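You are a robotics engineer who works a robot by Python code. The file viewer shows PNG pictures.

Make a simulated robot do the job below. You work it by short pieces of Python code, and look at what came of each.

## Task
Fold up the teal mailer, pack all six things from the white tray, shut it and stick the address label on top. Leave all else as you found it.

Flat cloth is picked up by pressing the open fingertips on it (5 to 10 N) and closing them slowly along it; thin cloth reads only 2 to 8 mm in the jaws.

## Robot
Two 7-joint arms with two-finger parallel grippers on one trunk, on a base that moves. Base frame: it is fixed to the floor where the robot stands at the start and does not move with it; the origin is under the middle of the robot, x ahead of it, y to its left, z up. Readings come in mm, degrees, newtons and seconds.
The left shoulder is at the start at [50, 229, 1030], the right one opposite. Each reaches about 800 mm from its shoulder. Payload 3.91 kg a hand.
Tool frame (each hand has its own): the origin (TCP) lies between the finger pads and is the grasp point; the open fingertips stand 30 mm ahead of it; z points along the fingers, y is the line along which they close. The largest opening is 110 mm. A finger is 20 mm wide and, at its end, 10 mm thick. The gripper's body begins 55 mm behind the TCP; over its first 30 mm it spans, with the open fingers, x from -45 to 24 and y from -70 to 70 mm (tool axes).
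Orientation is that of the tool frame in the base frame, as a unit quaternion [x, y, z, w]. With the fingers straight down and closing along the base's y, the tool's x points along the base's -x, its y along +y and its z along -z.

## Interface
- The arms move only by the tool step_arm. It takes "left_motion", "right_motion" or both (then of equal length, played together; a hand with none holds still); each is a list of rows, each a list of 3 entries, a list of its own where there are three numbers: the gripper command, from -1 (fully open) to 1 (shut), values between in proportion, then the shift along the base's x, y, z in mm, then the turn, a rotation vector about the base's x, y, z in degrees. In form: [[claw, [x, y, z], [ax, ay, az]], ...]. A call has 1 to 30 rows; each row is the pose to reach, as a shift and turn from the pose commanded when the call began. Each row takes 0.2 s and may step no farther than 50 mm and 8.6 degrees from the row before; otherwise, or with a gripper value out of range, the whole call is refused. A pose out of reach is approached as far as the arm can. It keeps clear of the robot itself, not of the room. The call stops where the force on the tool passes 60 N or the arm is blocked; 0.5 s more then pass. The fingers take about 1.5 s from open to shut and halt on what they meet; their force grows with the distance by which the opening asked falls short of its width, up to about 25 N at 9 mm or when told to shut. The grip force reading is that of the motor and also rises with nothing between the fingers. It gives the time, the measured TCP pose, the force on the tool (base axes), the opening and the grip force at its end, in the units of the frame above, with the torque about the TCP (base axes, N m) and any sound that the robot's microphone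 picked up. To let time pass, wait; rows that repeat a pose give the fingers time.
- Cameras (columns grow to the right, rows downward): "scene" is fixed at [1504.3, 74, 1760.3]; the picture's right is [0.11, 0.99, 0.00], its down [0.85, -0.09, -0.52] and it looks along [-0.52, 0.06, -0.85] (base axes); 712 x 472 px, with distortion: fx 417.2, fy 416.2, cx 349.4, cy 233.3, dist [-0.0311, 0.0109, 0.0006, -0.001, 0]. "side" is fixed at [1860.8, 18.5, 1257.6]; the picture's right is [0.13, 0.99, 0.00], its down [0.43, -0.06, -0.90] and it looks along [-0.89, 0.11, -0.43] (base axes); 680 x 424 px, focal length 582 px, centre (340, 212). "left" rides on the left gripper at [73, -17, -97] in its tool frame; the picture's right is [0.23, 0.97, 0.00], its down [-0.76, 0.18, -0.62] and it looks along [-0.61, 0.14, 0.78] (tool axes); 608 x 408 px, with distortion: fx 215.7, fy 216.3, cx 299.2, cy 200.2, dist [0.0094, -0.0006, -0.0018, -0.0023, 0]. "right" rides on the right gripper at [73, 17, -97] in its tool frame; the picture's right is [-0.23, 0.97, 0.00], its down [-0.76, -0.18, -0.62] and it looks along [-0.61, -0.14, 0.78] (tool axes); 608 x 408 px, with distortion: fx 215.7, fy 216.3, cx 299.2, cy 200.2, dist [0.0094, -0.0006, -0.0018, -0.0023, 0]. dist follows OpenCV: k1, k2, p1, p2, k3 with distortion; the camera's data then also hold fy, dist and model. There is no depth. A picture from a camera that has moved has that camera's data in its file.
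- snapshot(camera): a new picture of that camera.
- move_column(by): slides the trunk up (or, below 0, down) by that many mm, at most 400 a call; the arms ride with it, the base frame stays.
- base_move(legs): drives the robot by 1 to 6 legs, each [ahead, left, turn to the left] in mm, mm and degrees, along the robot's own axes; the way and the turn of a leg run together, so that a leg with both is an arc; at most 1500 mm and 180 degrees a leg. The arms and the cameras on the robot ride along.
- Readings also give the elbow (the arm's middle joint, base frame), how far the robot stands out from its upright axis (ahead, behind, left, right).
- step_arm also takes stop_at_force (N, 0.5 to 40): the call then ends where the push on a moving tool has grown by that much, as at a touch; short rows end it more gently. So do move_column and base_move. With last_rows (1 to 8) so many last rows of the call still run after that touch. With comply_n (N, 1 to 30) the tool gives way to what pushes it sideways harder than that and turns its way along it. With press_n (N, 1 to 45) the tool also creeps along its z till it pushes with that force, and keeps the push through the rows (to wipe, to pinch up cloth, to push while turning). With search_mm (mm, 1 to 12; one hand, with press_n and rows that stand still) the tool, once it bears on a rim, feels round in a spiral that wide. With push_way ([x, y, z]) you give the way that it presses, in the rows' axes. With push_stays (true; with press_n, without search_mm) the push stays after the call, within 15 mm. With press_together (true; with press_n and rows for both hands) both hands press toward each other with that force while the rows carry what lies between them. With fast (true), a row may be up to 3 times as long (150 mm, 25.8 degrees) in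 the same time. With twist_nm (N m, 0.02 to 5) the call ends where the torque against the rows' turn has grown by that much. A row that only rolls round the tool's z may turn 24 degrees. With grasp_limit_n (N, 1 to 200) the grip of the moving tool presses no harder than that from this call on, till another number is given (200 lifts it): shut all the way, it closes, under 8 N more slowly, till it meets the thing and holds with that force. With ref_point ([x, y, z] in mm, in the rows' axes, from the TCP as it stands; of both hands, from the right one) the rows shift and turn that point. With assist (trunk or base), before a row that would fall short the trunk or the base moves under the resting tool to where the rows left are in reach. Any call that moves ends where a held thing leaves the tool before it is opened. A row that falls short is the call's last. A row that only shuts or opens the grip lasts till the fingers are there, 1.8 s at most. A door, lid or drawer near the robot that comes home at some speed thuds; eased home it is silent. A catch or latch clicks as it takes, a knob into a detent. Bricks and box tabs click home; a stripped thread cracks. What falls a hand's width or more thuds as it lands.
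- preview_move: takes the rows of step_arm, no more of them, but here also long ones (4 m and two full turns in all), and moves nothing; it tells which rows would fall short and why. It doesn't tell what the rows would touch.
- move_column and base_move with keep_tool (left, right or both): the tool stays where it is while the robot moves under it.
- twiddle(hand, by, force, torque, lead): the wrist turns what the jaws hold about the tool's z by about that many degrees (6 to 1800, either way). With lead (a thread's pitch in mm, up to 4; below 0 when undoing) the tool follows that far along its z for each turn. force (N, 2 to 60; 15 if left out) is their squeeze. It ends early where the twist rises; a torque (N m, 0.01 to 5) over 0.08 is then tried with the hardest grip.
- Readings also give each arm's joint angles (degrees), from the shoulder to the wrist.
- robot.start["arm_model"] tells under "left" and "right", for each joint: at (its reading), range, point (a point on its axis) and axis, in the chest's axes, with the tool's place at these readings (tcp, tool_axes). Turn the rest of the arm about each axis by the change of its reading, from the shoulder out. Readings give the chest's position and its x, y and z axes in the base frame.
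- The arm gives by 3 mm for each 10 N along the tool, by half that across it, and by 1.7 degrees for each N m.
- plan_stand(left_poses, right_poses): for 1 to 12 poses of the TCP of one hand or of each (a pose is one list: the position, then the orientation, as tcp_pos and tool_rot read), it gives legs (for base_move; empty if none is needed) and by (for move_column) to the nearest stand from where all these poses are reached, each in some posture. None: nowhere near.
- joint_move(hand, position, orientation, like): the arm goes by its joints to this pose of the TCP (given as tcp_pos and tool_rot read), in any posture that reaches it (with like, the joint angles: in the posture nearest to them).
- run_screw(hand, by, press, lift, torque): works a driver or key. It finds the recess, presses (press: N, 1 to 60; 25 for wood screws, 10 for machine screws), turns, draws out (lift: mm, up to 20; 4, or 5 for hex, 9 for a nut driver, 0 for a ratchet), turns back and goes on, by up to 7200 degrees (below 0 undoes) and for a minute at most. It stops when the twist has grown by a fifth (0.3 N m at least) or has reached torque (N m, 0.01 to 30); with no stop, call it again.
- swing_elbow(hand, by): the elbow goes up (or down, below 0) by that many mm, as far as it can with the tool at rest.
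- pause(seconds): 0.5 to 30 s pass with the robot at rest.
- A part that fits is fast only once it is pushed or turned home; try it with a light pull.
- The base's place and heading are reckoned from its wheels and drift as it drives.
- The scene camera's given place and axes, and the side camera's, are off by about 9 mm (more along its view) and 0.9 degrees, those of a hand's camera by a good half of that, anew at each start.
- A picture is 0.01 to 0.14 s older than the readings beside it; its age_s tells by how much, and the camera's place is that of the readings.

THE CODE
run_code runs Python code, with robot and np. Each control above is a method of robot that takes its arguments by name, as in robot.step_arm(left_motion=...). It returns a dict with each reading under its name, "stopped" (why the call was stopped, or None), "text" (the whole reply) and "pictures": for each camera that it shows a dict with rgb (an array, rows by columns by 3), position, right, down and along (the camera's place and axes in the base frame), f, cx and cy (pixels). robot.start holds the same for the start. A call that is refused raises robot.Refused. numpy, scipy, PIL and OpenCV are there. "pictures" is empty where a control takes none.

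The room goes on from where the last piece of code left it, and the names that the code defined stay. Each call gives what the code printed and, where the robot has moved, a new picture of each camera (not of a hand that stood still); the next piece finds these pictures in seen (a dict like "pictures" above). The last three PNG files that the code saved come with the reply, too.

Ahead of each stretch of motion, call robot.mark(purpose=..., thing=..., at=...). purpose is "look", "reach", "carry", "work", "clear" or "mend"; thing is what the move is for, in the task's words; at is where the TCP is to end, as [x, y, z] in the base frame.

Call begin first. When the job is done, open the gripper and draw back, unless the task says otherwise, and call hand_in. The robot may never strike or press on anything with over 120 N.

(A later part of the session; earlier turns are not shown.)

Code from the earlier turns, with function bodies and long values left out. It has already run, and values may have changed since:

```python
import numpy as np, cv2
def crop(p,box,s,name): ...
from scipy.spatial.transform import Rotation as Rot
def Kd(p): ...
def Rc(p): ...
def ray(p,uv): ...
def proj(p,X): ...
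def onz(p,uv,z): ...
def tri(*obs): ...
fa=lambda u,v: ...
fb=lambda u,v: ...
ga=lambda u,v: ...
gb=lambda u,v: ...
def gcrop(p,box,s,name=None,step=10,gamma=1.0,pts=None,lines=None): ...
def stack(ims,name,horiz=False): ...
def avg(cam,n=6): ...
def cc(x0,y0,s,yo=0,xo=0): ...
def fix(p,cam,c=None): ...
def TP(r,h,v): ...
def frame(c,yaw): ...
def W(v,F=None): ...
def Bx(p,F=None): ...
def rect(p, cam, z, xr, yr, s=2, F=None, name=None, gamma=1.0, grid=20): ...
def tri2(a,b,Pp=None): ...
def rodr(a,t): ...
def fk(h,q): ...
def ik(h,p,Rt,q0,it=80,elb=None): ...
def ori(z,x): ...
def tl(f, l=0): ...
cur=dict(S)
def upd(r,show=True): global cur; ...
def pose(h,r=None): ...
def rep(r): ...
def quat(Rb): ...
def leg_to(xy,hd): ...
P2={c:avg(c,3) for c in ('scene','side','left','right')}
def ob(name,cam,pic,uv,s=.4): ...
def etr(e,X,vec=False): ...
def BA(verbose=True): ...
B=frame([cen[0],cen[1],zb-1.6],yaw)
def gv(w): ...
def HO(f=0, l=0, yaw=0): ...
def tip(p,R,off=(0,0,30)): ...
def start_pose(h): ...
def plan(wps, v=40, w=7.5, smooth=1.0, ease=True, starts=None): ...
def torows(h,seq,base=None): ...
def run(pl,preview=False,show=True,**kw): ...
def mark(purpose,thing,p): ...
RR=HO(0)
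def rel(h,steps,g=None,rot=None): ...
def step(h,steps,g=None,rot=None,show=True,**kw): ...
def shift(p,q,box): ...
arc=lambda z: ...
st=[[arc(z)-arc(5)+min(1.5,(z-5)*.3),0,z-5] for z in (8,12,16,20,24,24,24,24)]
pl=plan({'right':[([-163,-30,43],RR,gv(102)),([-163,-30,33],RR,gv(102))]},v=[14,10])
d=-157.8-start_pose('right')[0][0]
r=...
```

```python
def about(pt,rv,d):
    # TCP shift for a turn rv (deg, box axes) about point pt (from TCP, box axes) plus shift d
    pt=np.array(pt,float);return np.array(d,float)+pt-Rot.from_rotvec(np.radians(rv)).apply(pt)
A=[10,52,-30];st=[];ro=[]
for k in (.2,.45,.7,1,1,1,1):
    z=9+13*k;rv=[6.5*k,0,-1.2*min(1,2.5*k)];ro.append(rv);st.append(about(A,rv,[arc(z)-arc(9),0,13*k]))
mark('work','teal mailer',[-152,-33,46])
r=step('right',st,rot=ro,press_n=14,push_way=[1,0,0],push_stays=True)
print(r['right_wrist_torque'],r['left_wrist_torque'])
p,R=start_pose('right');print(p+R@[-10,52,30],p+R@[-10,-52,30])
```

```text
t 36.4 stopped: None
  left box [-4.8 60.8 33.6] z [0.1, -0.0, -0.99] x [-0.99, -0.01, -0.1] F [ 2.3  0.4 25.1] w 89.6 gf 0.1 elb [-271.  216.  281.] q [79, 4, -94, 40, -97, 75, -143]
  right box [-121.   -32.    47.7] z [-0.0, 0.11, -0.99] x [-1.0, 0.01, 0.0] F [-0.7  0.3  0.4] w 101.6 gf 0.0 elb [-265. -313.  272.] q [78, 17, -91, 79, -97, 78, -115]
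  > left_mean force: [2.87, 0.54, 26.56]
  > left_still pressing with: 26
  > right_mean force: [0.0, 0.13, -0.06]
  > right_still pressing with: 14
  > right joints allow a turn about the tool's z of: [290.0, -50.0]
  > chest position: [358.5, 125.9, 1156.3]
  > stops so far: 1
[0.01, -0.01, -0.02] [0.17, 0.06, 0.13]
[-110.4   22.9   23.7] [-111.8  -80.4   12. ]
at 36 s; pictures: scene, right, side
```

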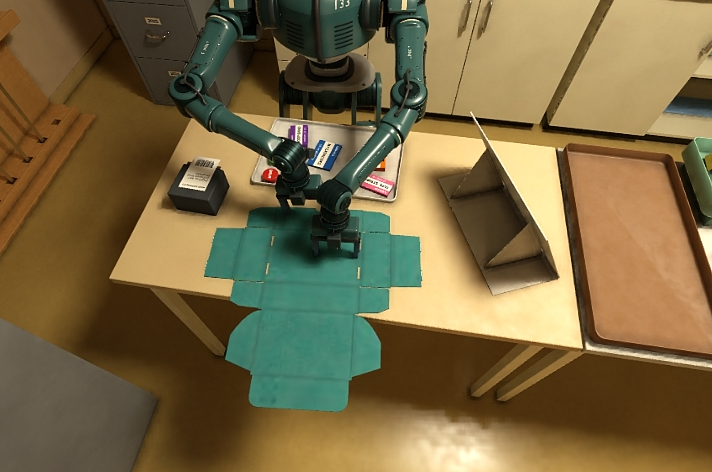

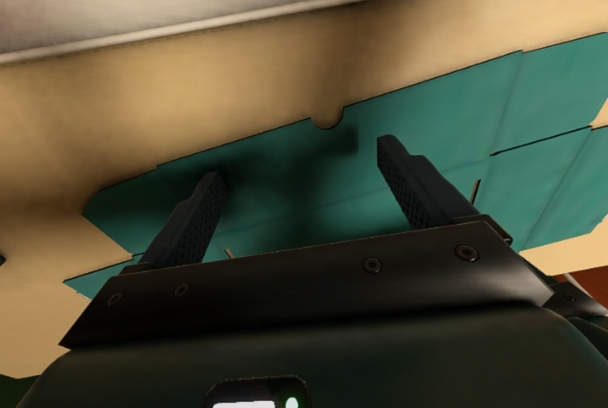

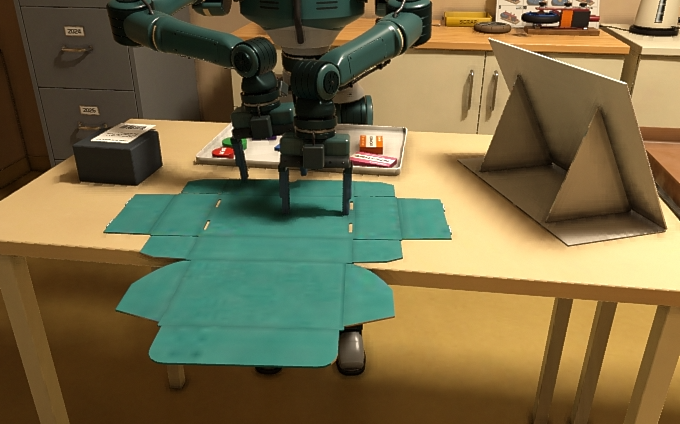

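```python
HIST=[]
def snap(n=3,cams=('scene','side','left','right')):
    p={c:avg(c,n) for c in cams};HIST.append((dict(cur),p));return p
P5=snap()
# 3D model of the blank: panels with hinges
def Hm(axis,pt,ang):
    R=rodr(axis,np.radians(ang));M=np.eye(4);M[:3,:3]=R;M[:3,3]=np.array(pt)-R@np.array(pt,float);return M
def model(a,zt=1.1):
    g=lambda k:a.get(k,0);out={}
    def put(n,M,poly): out[n]=(np.c_[np.array(poly,float),np.full(len(poly),zt),np.ones(len(poly))]@M.T)[:,:3]
    I=np.eye(4);put('bot',I,[(-78,-123),(78,-123),(78,123),(-78,123)])
    Mf=Hm([0,1,0],[-78,0,1.1],g('f'));put('f',Mf,[(-78,-120),(-150.7,-120),(-150.7,-11),(-140,-5),(-140,5),(-150.7,11),(-150.7,120),(-78,120)])
    Mb=Hm([0,-1,0],[78,0,1.1],g('b'));put('b',Mb,[(78,-120),(152,-120),(152,120),(78,120)])
    Ml=Mb@Hm([0,-1,0],[152.5,0,1.1],g('lid'));put('lid',Ml,[(152.5,-111),(306,-111),(306,111),(152.5,111)])
    Mt=Ml@Hm([0,-1,0],[306,0,1.1],g('t'));put('t',Mt,[(306,-108),(355,-106),(367,-100),(372,-88),(372,88),(367,100),(355,106),(306,108)])
    for s,n in((1,'L'),(-1,'R')):
        put('ef'+n,Mf@Hm([s,0,0],[0,120*s,1.1],g('ef'+n)),[(-81,120*s),(-81,191*s),(-84,193.5*s),(-132.5,193.5*s),(-145.5,168*s),(-149,120*s)])
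        put('eb'+n,Mb@Hm([s,0,0],[0,120*s,1.1],g('eb'+n)),[(82,120*s),(82,191*s),(85,193.5*s),(134,193.5*s),(146.5,168*s),(150,120*s)])
        Mo=Hm([s,0,0],[0,123*s,1.1],g('o'+n));put('o'+n,Mo,[(-78,123*s),(-78,196*s),(78,196*s),(78,123*s)])
        Ms=Mo@Hm([s,0,0],[0,196*s,1.1],g('s'+n));put('s'+n,Ms,[(-76,196*s),(-76,202.5*s),(76,202.5*s),(76,196*s)])
        Mi=Ms@Hm([s,0,0],[0,202.5*s,1.1],g('i'+n));put('i'+n,Mi,[(-76,202.5*s),(-72.6,272.7*s),(72.6,272.7*s),(76,202.5*s)])
        put('d'+n,Ml@Hm([s,0,0],[0,111*s,1.1],g('d'+n)),[(154,111*s),(157,124*s),(165,136*s),(180,151*s),(219,175*s),(276,175*s),(298,111*s)])
        for x in(-41.5,41.5): put(f'sl{n}{x}',I,[(x-16.5,114*s),(x+16.5,114*s),(x+16.5,118.7*s),(x-16.5,118.7*s)])
    return out
def overlay(p,cam,a,box,s,F=None,name=None,gamma=1.,only=None):
    q=fix(p,cam);Ls=[]
    for n,poly in model(a).items():
        if only and not n.startswith(only): continue
        for i in range(len(poly)):
            seg=W(np.linspace(poly[i],poly[(i+1)%len(poly)],8),F);Y=(seg-q['position'])@Rc(q).T
            ok=(Y[:,2]>15)&(np.hypot(Y[:,0],Y[:,1])<2.2*Y[:,2])
            if ok.sum()>1: Ls.append(proj(q,seg[ok]))
    return gcrop(p,box,s,name,step=20,gamma=gamma,lines=Ls)
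def teal(rgb):
    f=rgb.astype(np.float32)+8;return (f[...,1]-f[...,0])/(f[...,1]+f[...,0])
def flatpose(Pn,regions,Pref,Fref,F0):
    xr,yr=(-200,400),(-320,320)
    ref=np.array(rect(Pref['scene'],'scene',2.1,xr,yr,1,F=Fref,grid=1000));now=np.array(rect(Pn['scene'],'scene',2.1,xr,yr,1,F=F0,grid=1000))
    m=np.zeros(ref.shape[:2],np.uint8)
    for x0,x1,y0,y1 in regions: m[xr[1]-x1:xr[1]-x0,yr[1]-y1:yr[1]-y0]=1
    M=np.eye(2,3,dtype=np.float32);g=lambda i:cv2.GaussianBlur(np.clip(teal(i),-.12,.25),(0,0),2)
    cc_,M=cv2.findTransformECC(g(ref),g(now),M,cv2.MOTION_EUCLIDEAN,(3,200,1e-6),m,1)
    T=lambda X,Y:(lambda u:np.array([xr[1]-u[1],yr[1]-u[0],0]))(M@[yr[1]-Y,xr[1]-X,1])
    o=T(0,0);e=T(100,0)-o;dy=np.degrees(np.arctan2(e[1],e[0]));print('ecc',round(cc_,3),'shift',o,'yaw',round(dy,2))
    return frame(W(o,F0),F0['yaw']+dy)
B1=frame(B['c'],B['yaw'])
Bn=flatpose(P5,[(-110,160,-300,-170),(-100,160,180,300),(170,390,-200,200)],P2,B1,B)
stack([overlay(P5['scene'],'scene',{},(190,190,440,420),3,Bn),overlay(P5['right'],'right',{},(40,20,608,330),1.4,Bn)],'a.png',True)
overlay(P5['left'],'left',{},(0,0,608,330),2.2,Bn,'b.png')
```

```text
ecc 1.0 shift [5.3 0.6 0. ] yaw 1.17
at 36 s; pictures: a.png, b.png
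```

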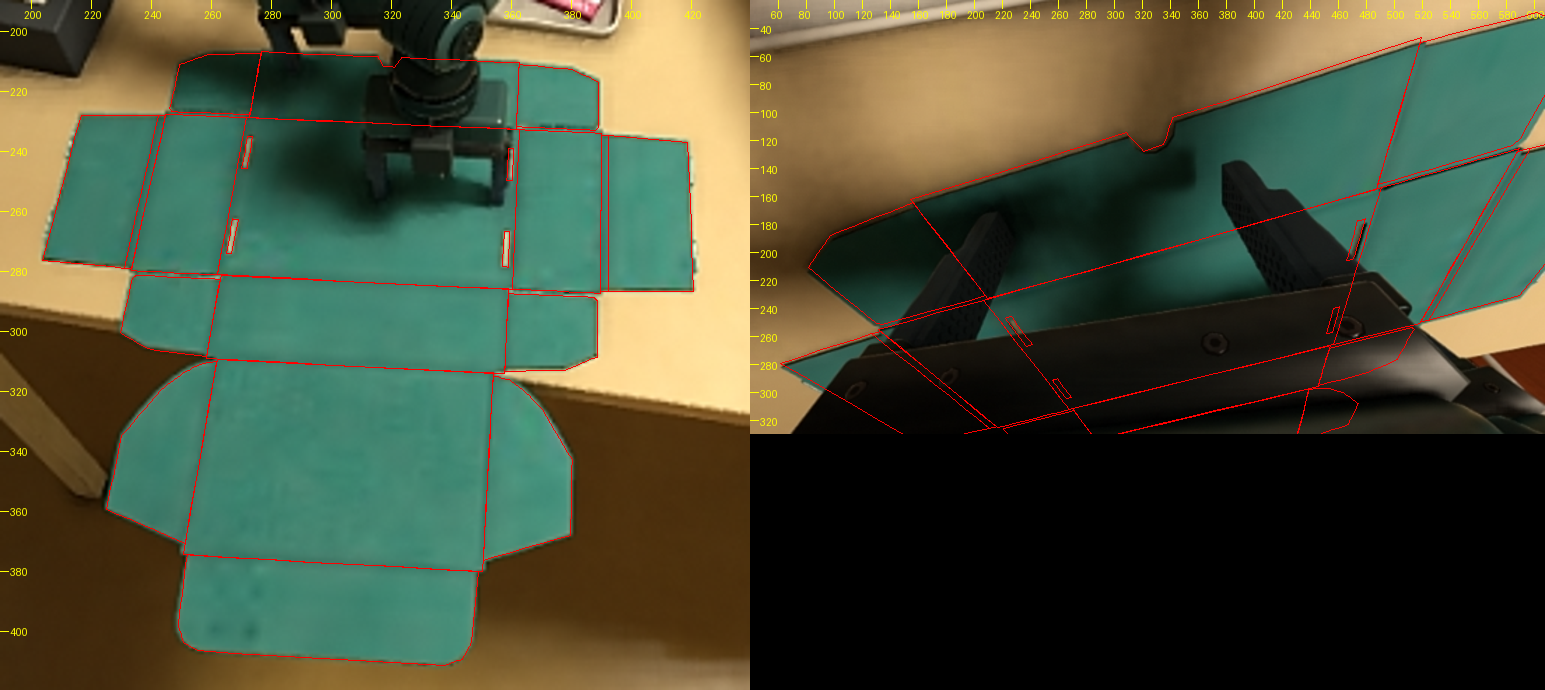

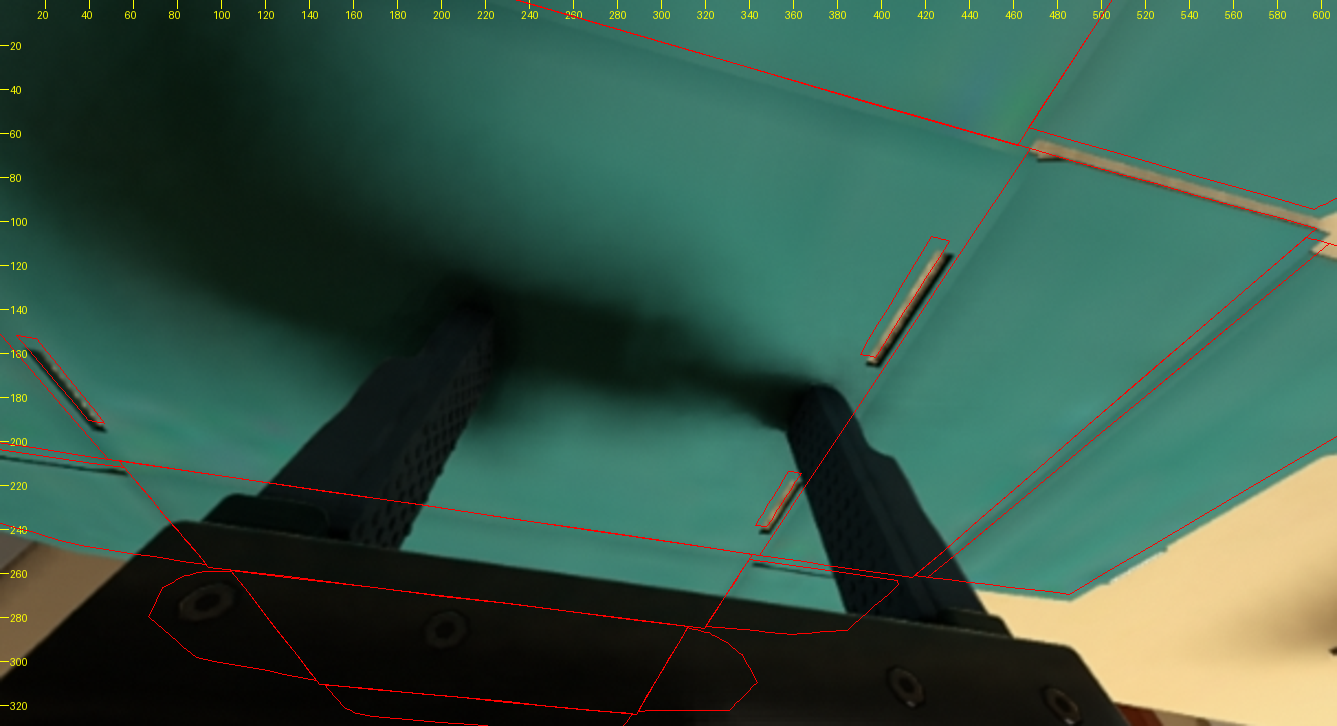

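```python
B=Bn
R=HO(0,2.2)
padR=(0,-55,30)  # pad's lower edge, finger on the -y side
mark('reach','teal mailer',[-108,-140,32])
pl=plan({'right':[(tip([-110,-190,20],R,padR),R,-1),(tip([-108,-198.5,4.5],R,padR),R,-1)]},v=[35,12])
r=run(pl,show=False)
r=step('right',[[0,0,-2.5],[0,0,-4],[0,0,-5],[0,0,-6],[0,0,-7],[0,0,-8]],stop_at_force=1.5)
def pad(h,off): p,R=start_pose(h);return p+R@np.array(off,float)
print(pad('right',padR),r['right_wrist_torque'])
d=-193.5-pad('right',padR)[1]
mark('work','teal mailer',[-108,-137,44])
r=step('right',[[0,d-1,-.3],[0,d+1.5,-.3],[0,d+1.5,-.3],[0,d+1.5,-.3],[0,d+1.5,-.3]])
print(pad('right',padR),r['right_wrist_torque'])
```

```text
t 39.6 stopped: stopped in row 4 (right hand): the force on the tool changed by as much as was asked; the commanded pose now lies on the row's line, as far along as the tool got
  left box [-8.8 60.4 33.6] z [0.1, -0.0, -0.99] x [-0.99, 0.01, -0.1] F [ 2.   1.3 26. ] w 89.6 gf 0.1 elb [-272.  221.  281.] q [79, 4, -94, 40, -97, 75, -143]
  right box [-108.6 -145.8   32.7] z [0.01, 0.04, -1.0] x [-1.0, 0.01, -0.0] F [ 0.9 -1.5 -0.1] w 109.9 gf 0.1 elb [-298. -378.  282.] q [78, 30, -93, 82, -98, 78, -127]
  > left_still pressing with: 26
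  > right joints allow a turn about the tool's z of: [300.0, -40.0]
  > chest position: [358.5, 125.8, 1156.2]
  > stops so far: 1
  > stopped in row 4 (right hand): the force on the tool changed by as much as was asked; the commanded pose now lies on the row's line, as far along as the tool got
[-108.9 -199.6    0.6] [-0.03, 0.0, 0.01]
t 40.7 stopped: None
  left box [-8.8 60.4 33.6] z [0.1, -0.0, -0.99] x [-0.99, 0.01, -0.1] F [ 2.7  1.6 26.1] w 89.6 gf 0.1 elb [-272.  221.  281.] q [79, 4, -94, 40, -97, 75, -143]
  right box [-107.9 -138.7   32.8] z [0.0, 0.03, -1.0] x [-1.0, 0.01, -0.0] F [-0.5 -2.4 -0.4] w 110.1 gf 0.9 elb [-293. -371.  277.] q [78, 29, -93, 81, -98, 78, -126]
  > left_mean force: [2.48, 1.44, 26.34]
  > left_still pressing with: 26
  > right_mean force: [-1.0, -1.6, -0.24]
  > right joints allow a turn about the tool's z of: [300.0, -40.0]
  > chest position: [358.4, 125.7, 1156.3]
  > stops so far: 1
[-108.2 -192.6    0.9] [-0.07, 0.05, -0.03]
at 41 s; pictures: scene, right, side
```

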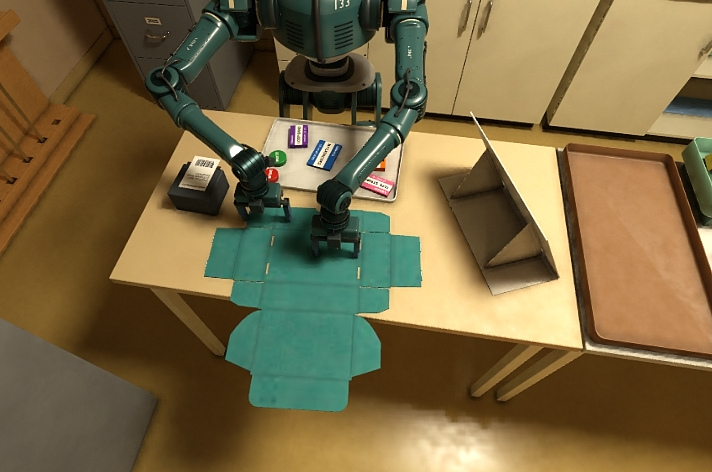

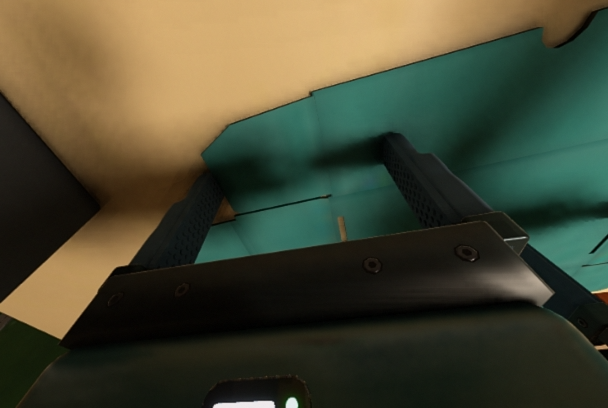

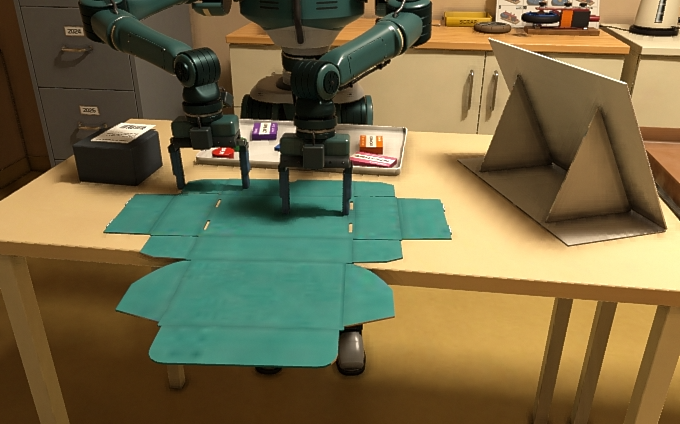

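```python
st=[[0,0,-1.2],[0,.5,-1.2],[0,1,-1.2],[0,1,1],[0,1.2,4],[0,1.5,8],[0,2.2,13],[0,2.2,13],[0,2.2,13],[0,2.2,13]]
r=step('right',st,press_n=4,push_way=[0,1,0])
print(pad('right',padR),r['right_wrist_torque'])
P6=snap(2,('right','side'))
stack([gcrop(P6['right'],(160,80,400,250),4,gamma=.6),gcrop(P6['side'],(160,150,280,215),8,gamma=.7)],'a.png')
```

```text
t 43.2 stopped: None
  left box [-8.8 60.4 33.6] z [0.1, -0.0, -0.99] x [-0.99, 0.01, -0.1] F [ 2.5  3.1 25.6] w 89.6 gf 0.1 elb [-272.  221.  281.] q [79, 4, -94, 40, -97, 75, -144]
  right box [-109.4 -138.2   45.2] z [0.0, 0.03, -1.0] x [-1.0, 0.01, -0.0] F [ 0.4 -4.3  0.4] w 110.1 gf 0.5 elb [-296. -372.  282.] q [79, 29, -92, 82, -97, 80, -126]
  > left_mean force: [2.6, 1.22, 26.42]
  > left_still pressing with: 26
  > right_mean force: [-0.81, -3.39, 0.15]
  > right joints allow a turn about the tool's z of: [300.0, -40.0]
  > chest position: [358.4, 125.6, 1156.3]
  > stops so far: 1
[-109.7 -192.2   13.4] [-0.16, 0.02, 0.02]
at 43 s; pictures: scene, right, side, a.png
```

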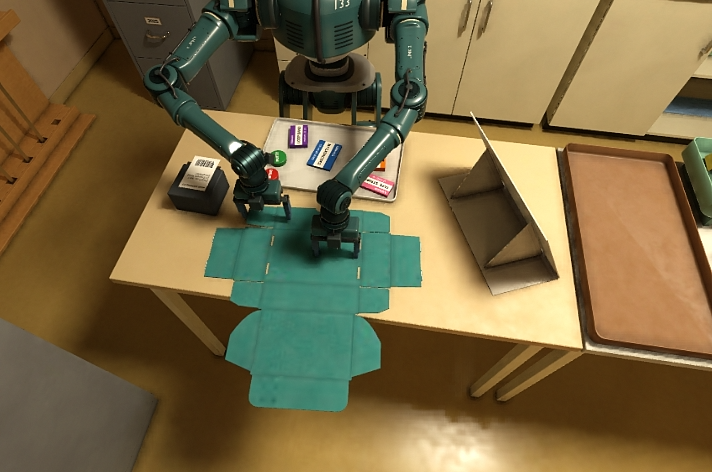

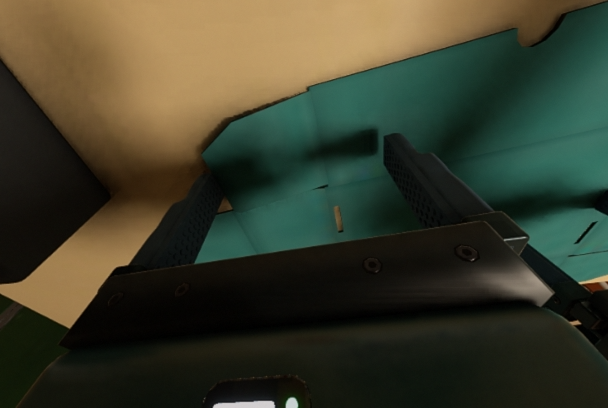

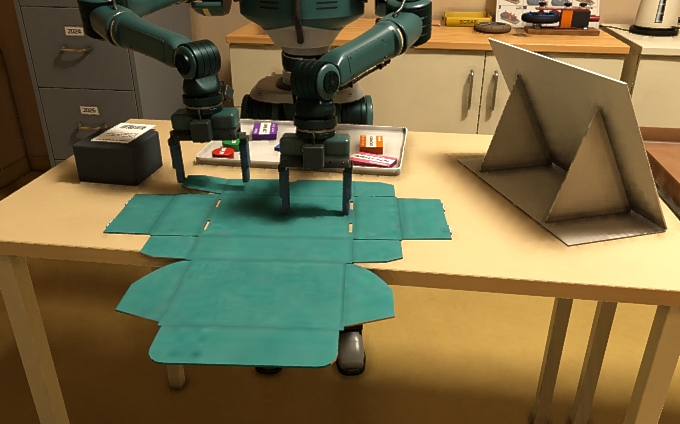

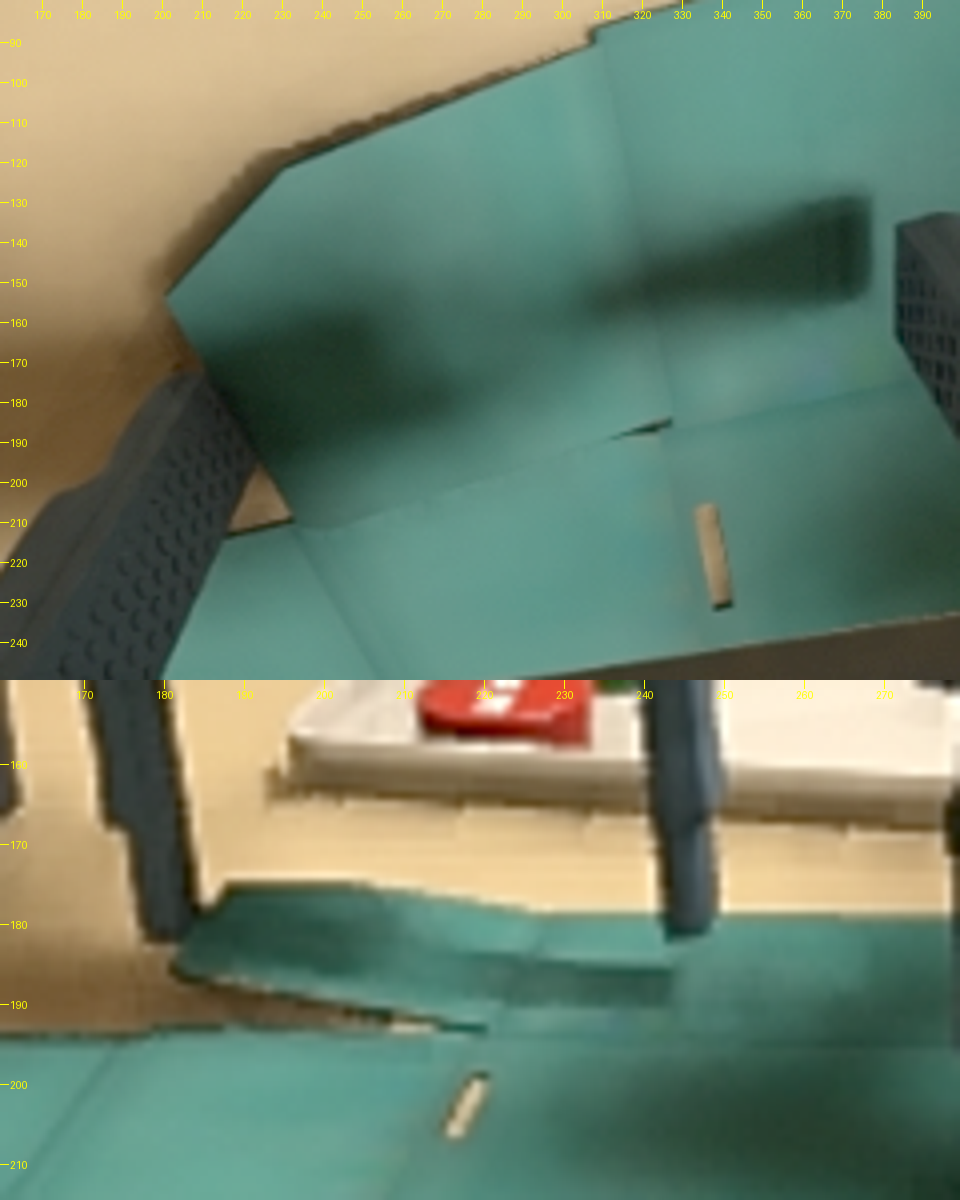

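```python
def ea(th,L=73.): return np.array([0,-L*np.cos(np.radians(th)),L*np.sin(np.radians(th))])
st=[ea(t)-ea(10) for t in (14,20,27,34,41,48,54,58,58,58)]
mark('work','teal mailer',[-109,-105,94])
r=step('right',st,press_n=3,push_way=[0,.85,-.5])
print(pad('right',padR),r['right_wrist_torque'])
P6=snap(2,('right','side'))
stack([gcrop(P6['right'],(130,100,400,270),4,gamma=.6),gcrop(P6['side'],(160,130,280,215),8,gamma=.7)],'a.png')
```

```text
t 45.4 stopped: None
  left box [-8.8 60.4 33.6] z [0.1, -0.0, -0.99] x [-0.99, 0.01, -0.1] F [ 3.3  1.8 27.2] w 89.6 gf 0.0 elb [-272.  221.  281.] q [79, 4, -94, 40, -97, 75, -143]
  right box [-106.7 -103.9   97.8] z [0.0, 0.04, -1.0] x [-1.0, 0.01, -0.0] F [-0.1  0.4  0.5] w 109.7 gf 0.1 elb [-285. -353.  304.] q [84, 25, -90, 82, -94, 85, -122]
  > left_mean force: [2.95, 0.69, 26.47]
  > left_still pressing with: 26
  > right_mean force: [-0.42, -0.23, 0.33]
  > right joints allow a turn about the tool's z of: [290.0, -50.0]
  > chest position: [358.5, 125.9, 1156.3]
  > stops so far: 1
[-107.  -157.6   65.6] [0.01, 0.03, 0.0]
at 45 s; pictures: scene, right, side, a.png
```

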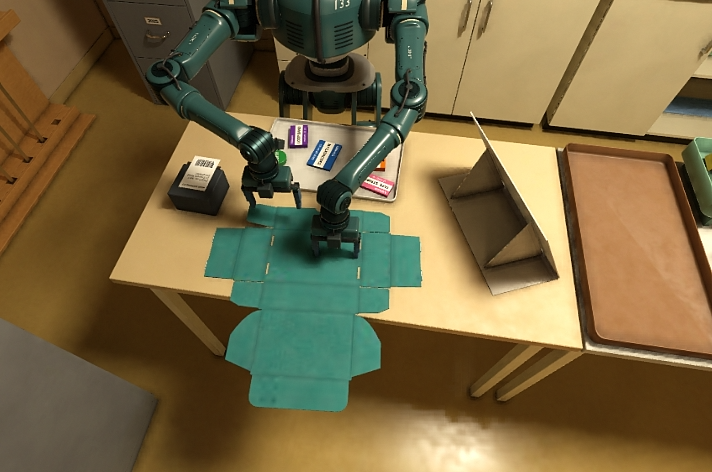

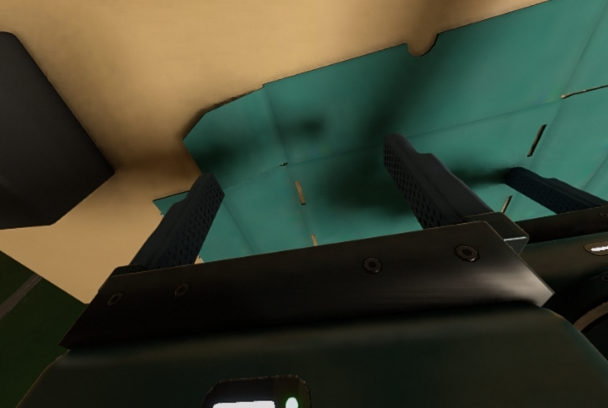

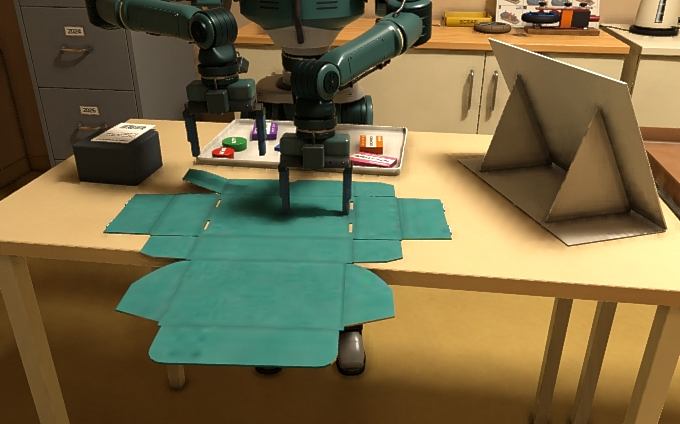

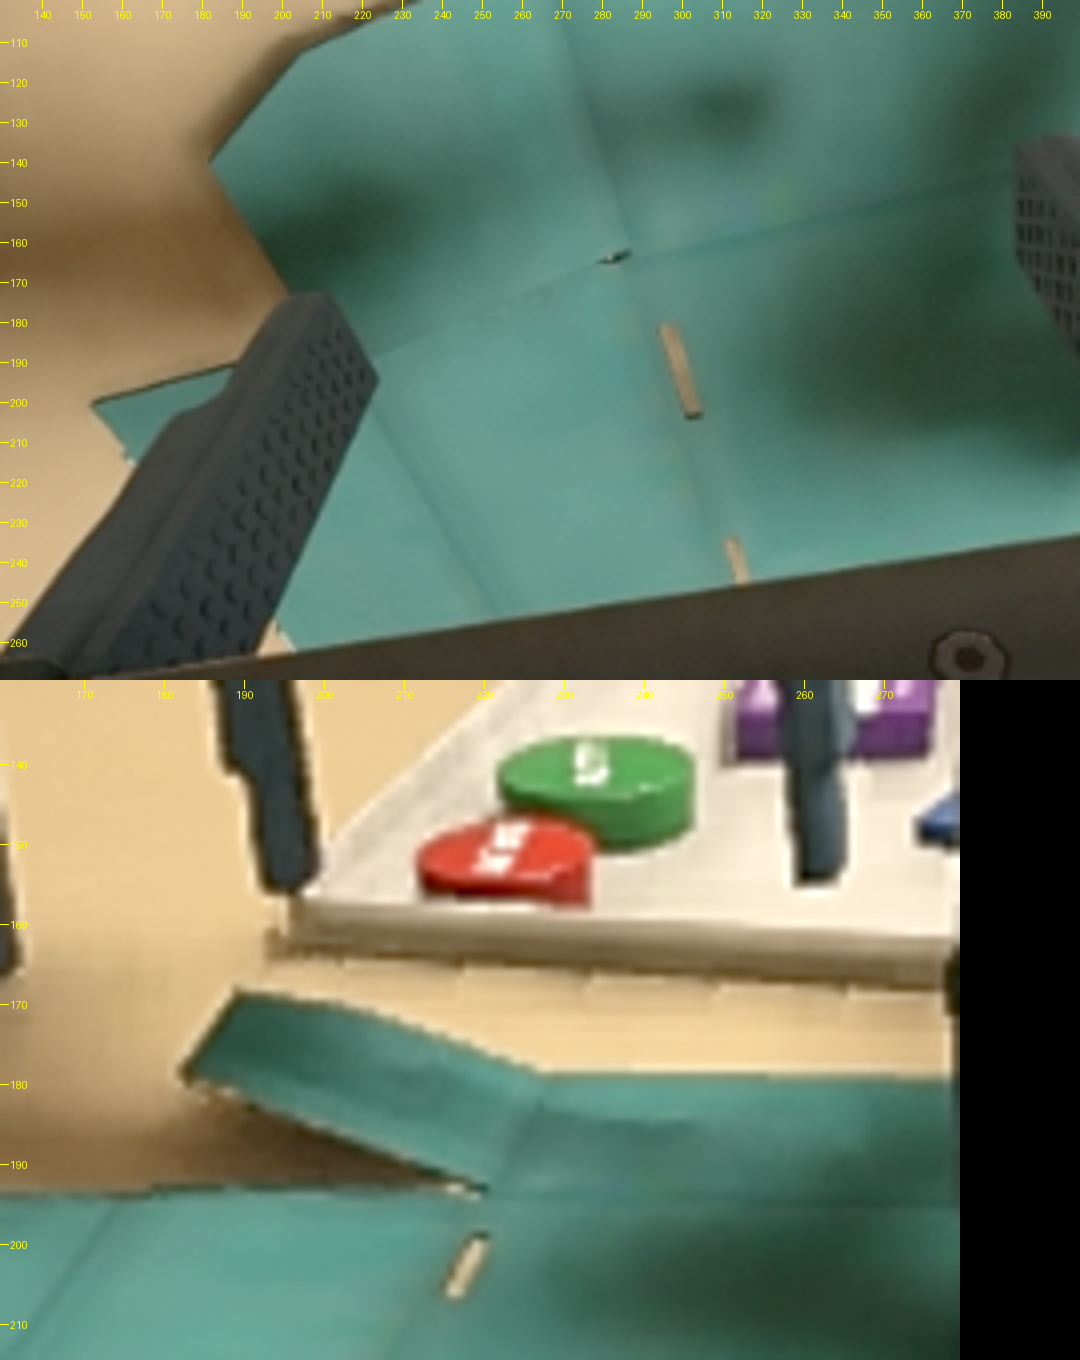

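```python
R=HO(0,0)
def pr(y,z,w,x=-108): return (np.array([x,y+w/2,z+30.]),R,gv(w))   # right hand's outer pad edge at (y,z)
wp=[pr(-198,55,100),pr(-199,13,90),pr(-186,13,85),pr(-172,33,72),pr(-157,45,60),pr(-140,48,48),pr(-121,48,36),pr(-92,47,30)]
pl=plan({'right':wp},v=[30,25,12,12,12,12,12,12],smooth=.5)
mark('work','teal mailer',wp[-1][0])
r=run(pl);print(pad('right',(0,-cur['right_grip_width']/2,30)))
P6=snap(1,('right','side'))
pl=plan({'right':[pr(-150,45,60)]},v=22)
mark('reach','teal mailer',pl['right'][-1][0])
r=run(pl)
P7=snap(2,('right','side','scene'))
stack([overlay(P6['side'],'side',{'efR':120},(170,130,280,215),7,gamma=.7,only='efR'),overlay(P7['side'],'side',{'efR':90},(170,130,280,215),7,gamma=.7,only='efR')],'a.png',True)
```

```text
t 48.4 stopped: None
  left box [-8.8 60.4 33.6] z [0.1, -0.0, -0.99] x [-0.99, 0.01, -0.1] F [ 3.1  1.5 26.4] w 89.6 gf 0.0 elb [-272.  221.  281.] q [79, 4, -94, 40, -97, 75, -144]
  right box [-110.6  -78.5   75.2] z [-0.0, -0.01, -1.0] x [-1.0, -0.0, 0.0] F [-0.2 -1.8  0.3] w 30.3 gf 1.0 elb [-276. -324.  296.] q [82, 20, -92, 78, -96, 85, -121]
  > left_still pressing with: 26
  > right joints allow a turn about the tool's z of: [290.0, -50.0]
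  > chest position: [358.4, 125.8, 1156.3]
  > stops so far: 1
[-110.6  -93.9   45.3]
t 49.6 stopped: None
  left box [-8.8 60.4 33.6] z [0.1, -0.0, -0.99] x [-0.99, 0.01, -0.1] F [ 2.1  1.2 26.2] w 89.6 gf 0.0 elb [-272.  221.  281.] q [79, 4, -94, 40, -97, 75, -144]
  right box [-106.2 -119.4   75.1] z [0.01, 0.01, -1.0] x [-1.0, -0.0, -0.01] F [-0.1  0.5  0.3] w 59.9 gf 0.0 elb [-288. -357.  294.] q [82, 26, -91, 81, -96, 84, -124]
  > left_still pressing with: 26
  > right joints allow a turn about the tool's z of: [300.0, -40.0]
  > chest position: [358.4, 125.8, 1156.3]
  > stops so far: 1
at 50 s; pictures: scene, right, side, a.png
```

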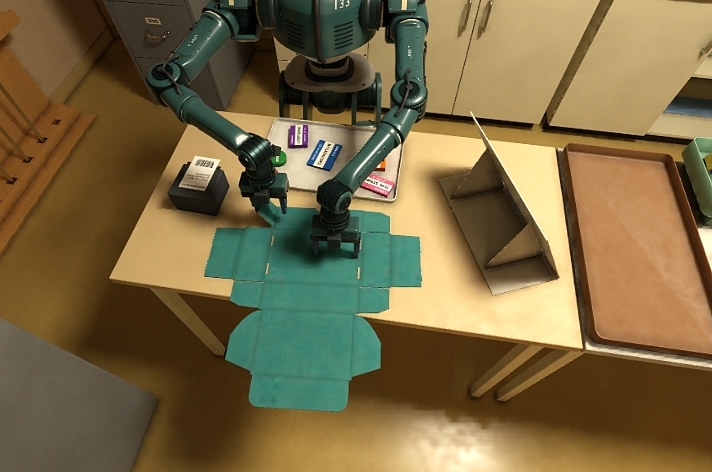

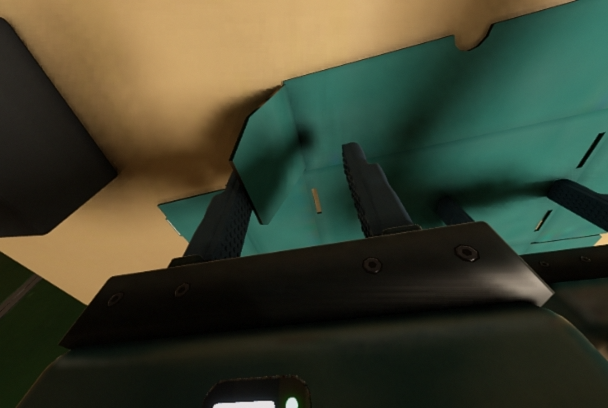

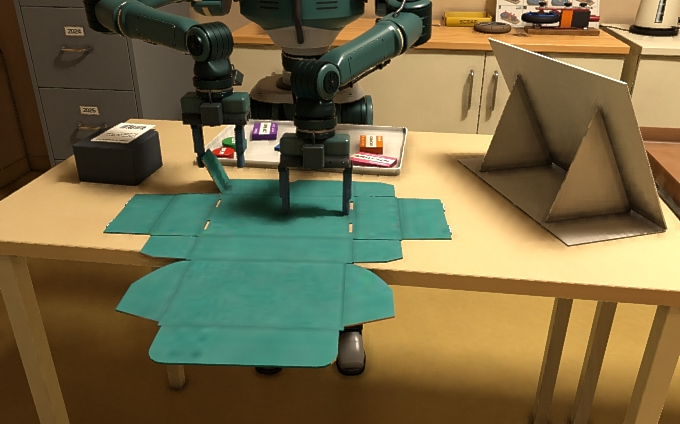

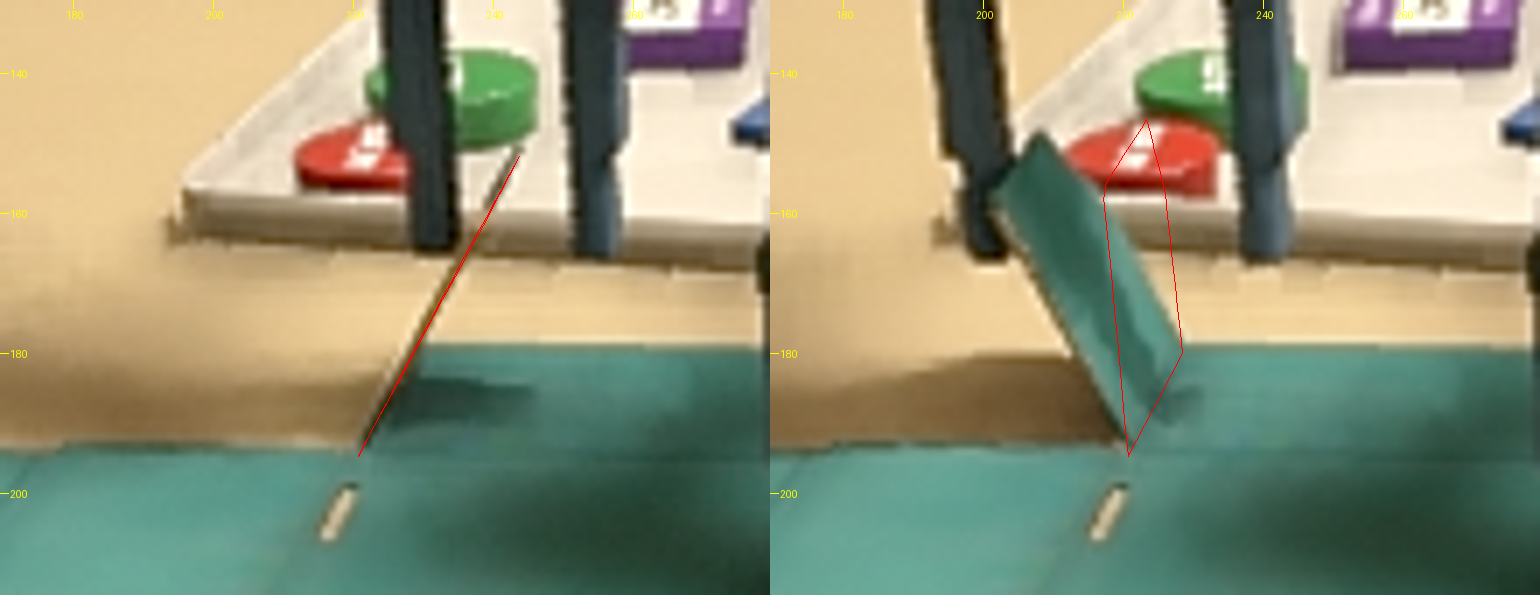

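```python
mark('clear','teal mailer',[-108,-125,76])
r=run(plan({'right':[pr(-180,46,110)]},v=4))
P7=snap(2,('right','side','scene'))
def fitang(p,cam,key,a0,rng,name=None):
    pass
stack([overlay(P7['side'],'side',{'efR':a},(175,135,245,205),7,gamma=.7,only='efR') for a in (50,58,66)],'a.png',True)
```

```text
t 50.4 stopped: None
  left box [-8.9 60.4 33.6] z [0.1, -0.0, -0.99] x [-0.99, 0.01, -0.1] F [ 2.   1.3 25.8] w 89.6 gf 0.1 elb [-272.  221.  281.] q [79, 4, -94, 40, -97, 75, -144]
  right box [-108.5 -123.9   77.1] z [-0.01, -0.0, -1.0] x [-1.0, -0.0, 0.01] F [-0.3 -0.2  0. ] w 110.0 gf 0.1 elb [-288. -359.  298.] q [82, 27, -91, 82, -96, 85, -124]
  > left_still pressing with: 26
  > right joints allow a turn about the tool's z of: [300.0, -40.0]
  > chest position: [358.4, 125.9, 1156.3]
  > stops so far: 1
at 50 s; pictures: scene, right, side, a.png
```

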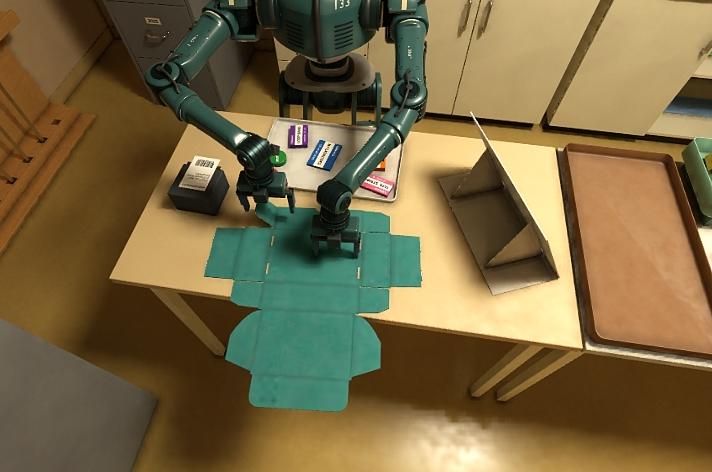

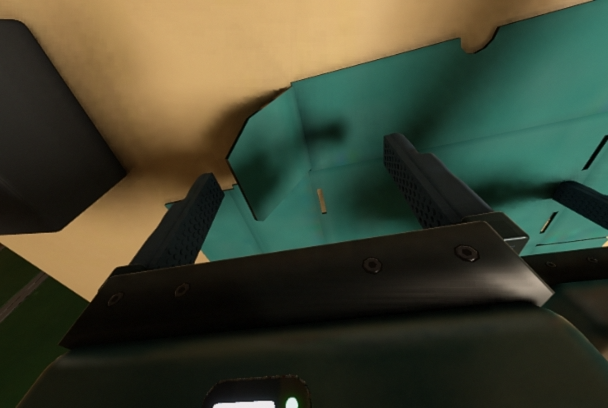

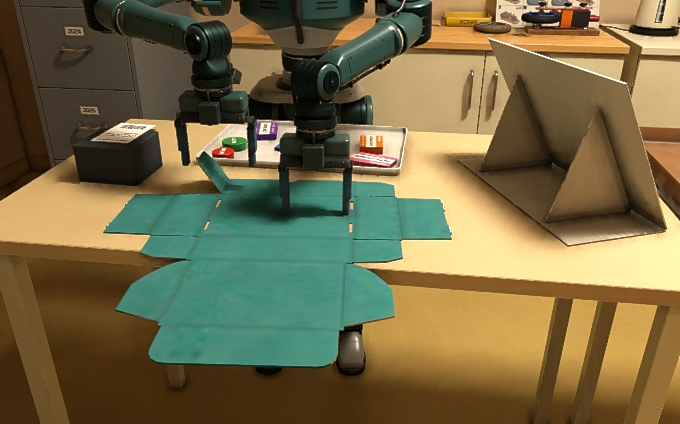

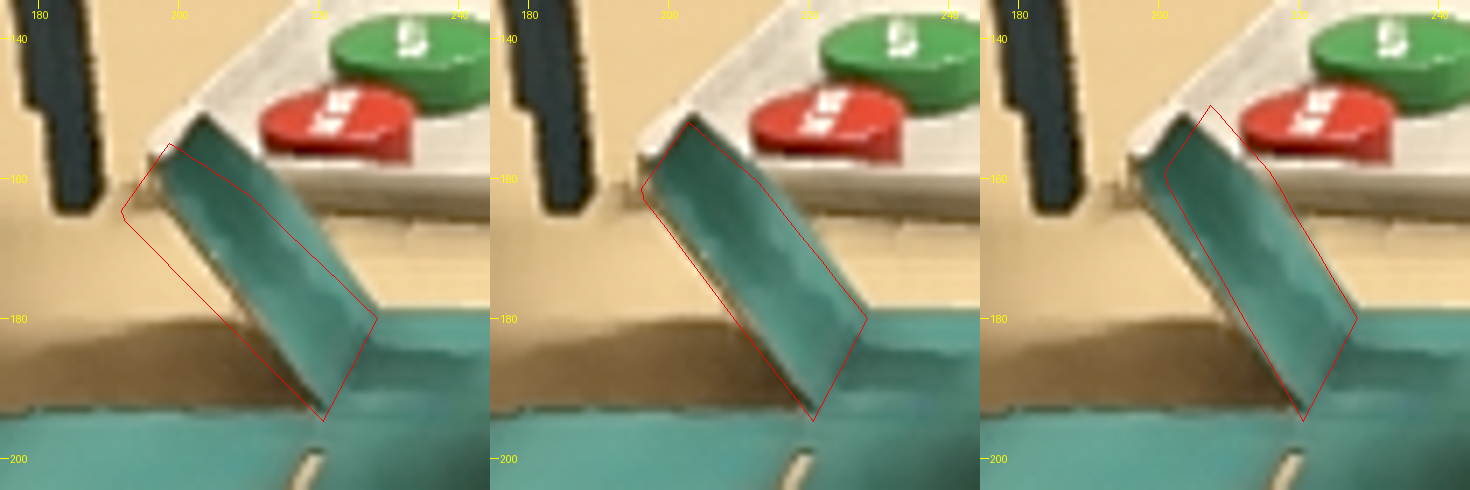

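```python
r=step('left',[[0,0,0]],press_n=32,push_stays=True,push_way=[0,0,-1],show=False)
R=HO(0,0)
mark('reach','teal mailer',[-118,-120,76])
pl=plan({'right':[([-116,-121,76],R,gv(40)),([-118,-120.3,76],R,gv(12))]},v=[3,1.5],ease=False)
r=run(pl,show=False)
r=step('right',[[0,0,0]],g=1.,grasp_limit_n=5)
def lev(Wd,w=40,n=59): 
    a=np.radians(Wd);return np.array([-78-w*np.cos(a)+n*np.sin(a),-120.3,1+w*np.sin(a)+n*np.cos(a)+16])
mark('work','teal mailer',lev(90))
pl=plan({'right':[(lev(a),R,1.) for a in range(10,91,10)]},v=10,smooth=.3)
r=run(pl);print(r['right_wrist_torque'])
P8=snap(2)
stack([overlay(P8['side'],'side',{'f':90,'efR':90},(160,120,460,250),4,gamma=.7,only=('ef','f','i')),overlay(P8['scene'],'scene',{'f':90,'efR':90},(190,180,440,300),5,gamma=.7,only=('ef','f','i'))],'a.png')
```

```text
t 53.8 stopped: None
  left box [-8.9 60.4 33.6] z [0.1, -0.0, -0.99] x [-0.99, 0.01, -0.1] F [ 2.7  2.2 31. ] w 89.6 gf 0.3 elb [-274.  219.  281.] q [79, 4, -94, 40, -97, 74, -143]
  right box [-117.9 -118.7   75. ] z [0.0, 0.01, -1.0] x [-1.0, -0.0, -0.0] F [ 0.4  2.3 -0.2] w 2.8 gf 8.4 elb [-290. -362.  296.] q [82, 27, -91, 84, -96, 84, -122]
  > left_mean force: [2.69, 1.08, 30.99]
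  > left_still pressing with: 32
  > right_mean force: [0.2, 0.68, 0.32]
  > right joints allow a turn about the tool's z of: [310.0, -50.0]
  > chest position: [358.0, 126.1, 1156.3]
  > stops so far: 1
t 56.5 stopped: stopped in row 11 (right hand): the held thing left the tool; the commanded pose is now the measured one
  left box [-9.2 59.4 33.8] z [0.1, -0.0, -0.99] x [-0.99, 0.01, -0.1] F [ 3.   0.7 32.1] w 89.6 gf 0.1 elb [-274.  217.  277.] q [79, 3, -94, 40, -97, 74, -143]
  right box [ -36.6 -123.4   74.5] z [0.0, -0.01, -1.0] x [-1.0, 0.01, -0.0] F [ 0.8 -0.5 -0.5] w 0.0 gf 19.7 elb [-271. -304.  296.] q [82, 16, -90, 56, -95, 84, -138]
  > left_still pressing with: 32
  > right joints allow a turn about the tool's z of: [310.0, -30.0]
  > chest position: [358.0, 125.8, 1156.3]
  > stops so far: 1
  > stopped in row 11 (right hand): the held thing left the tool; the commanded pose is now the measured one
[-0.01, 0.02, 0.0]
at 56 s; pictures: scene, right, side, a.png
```

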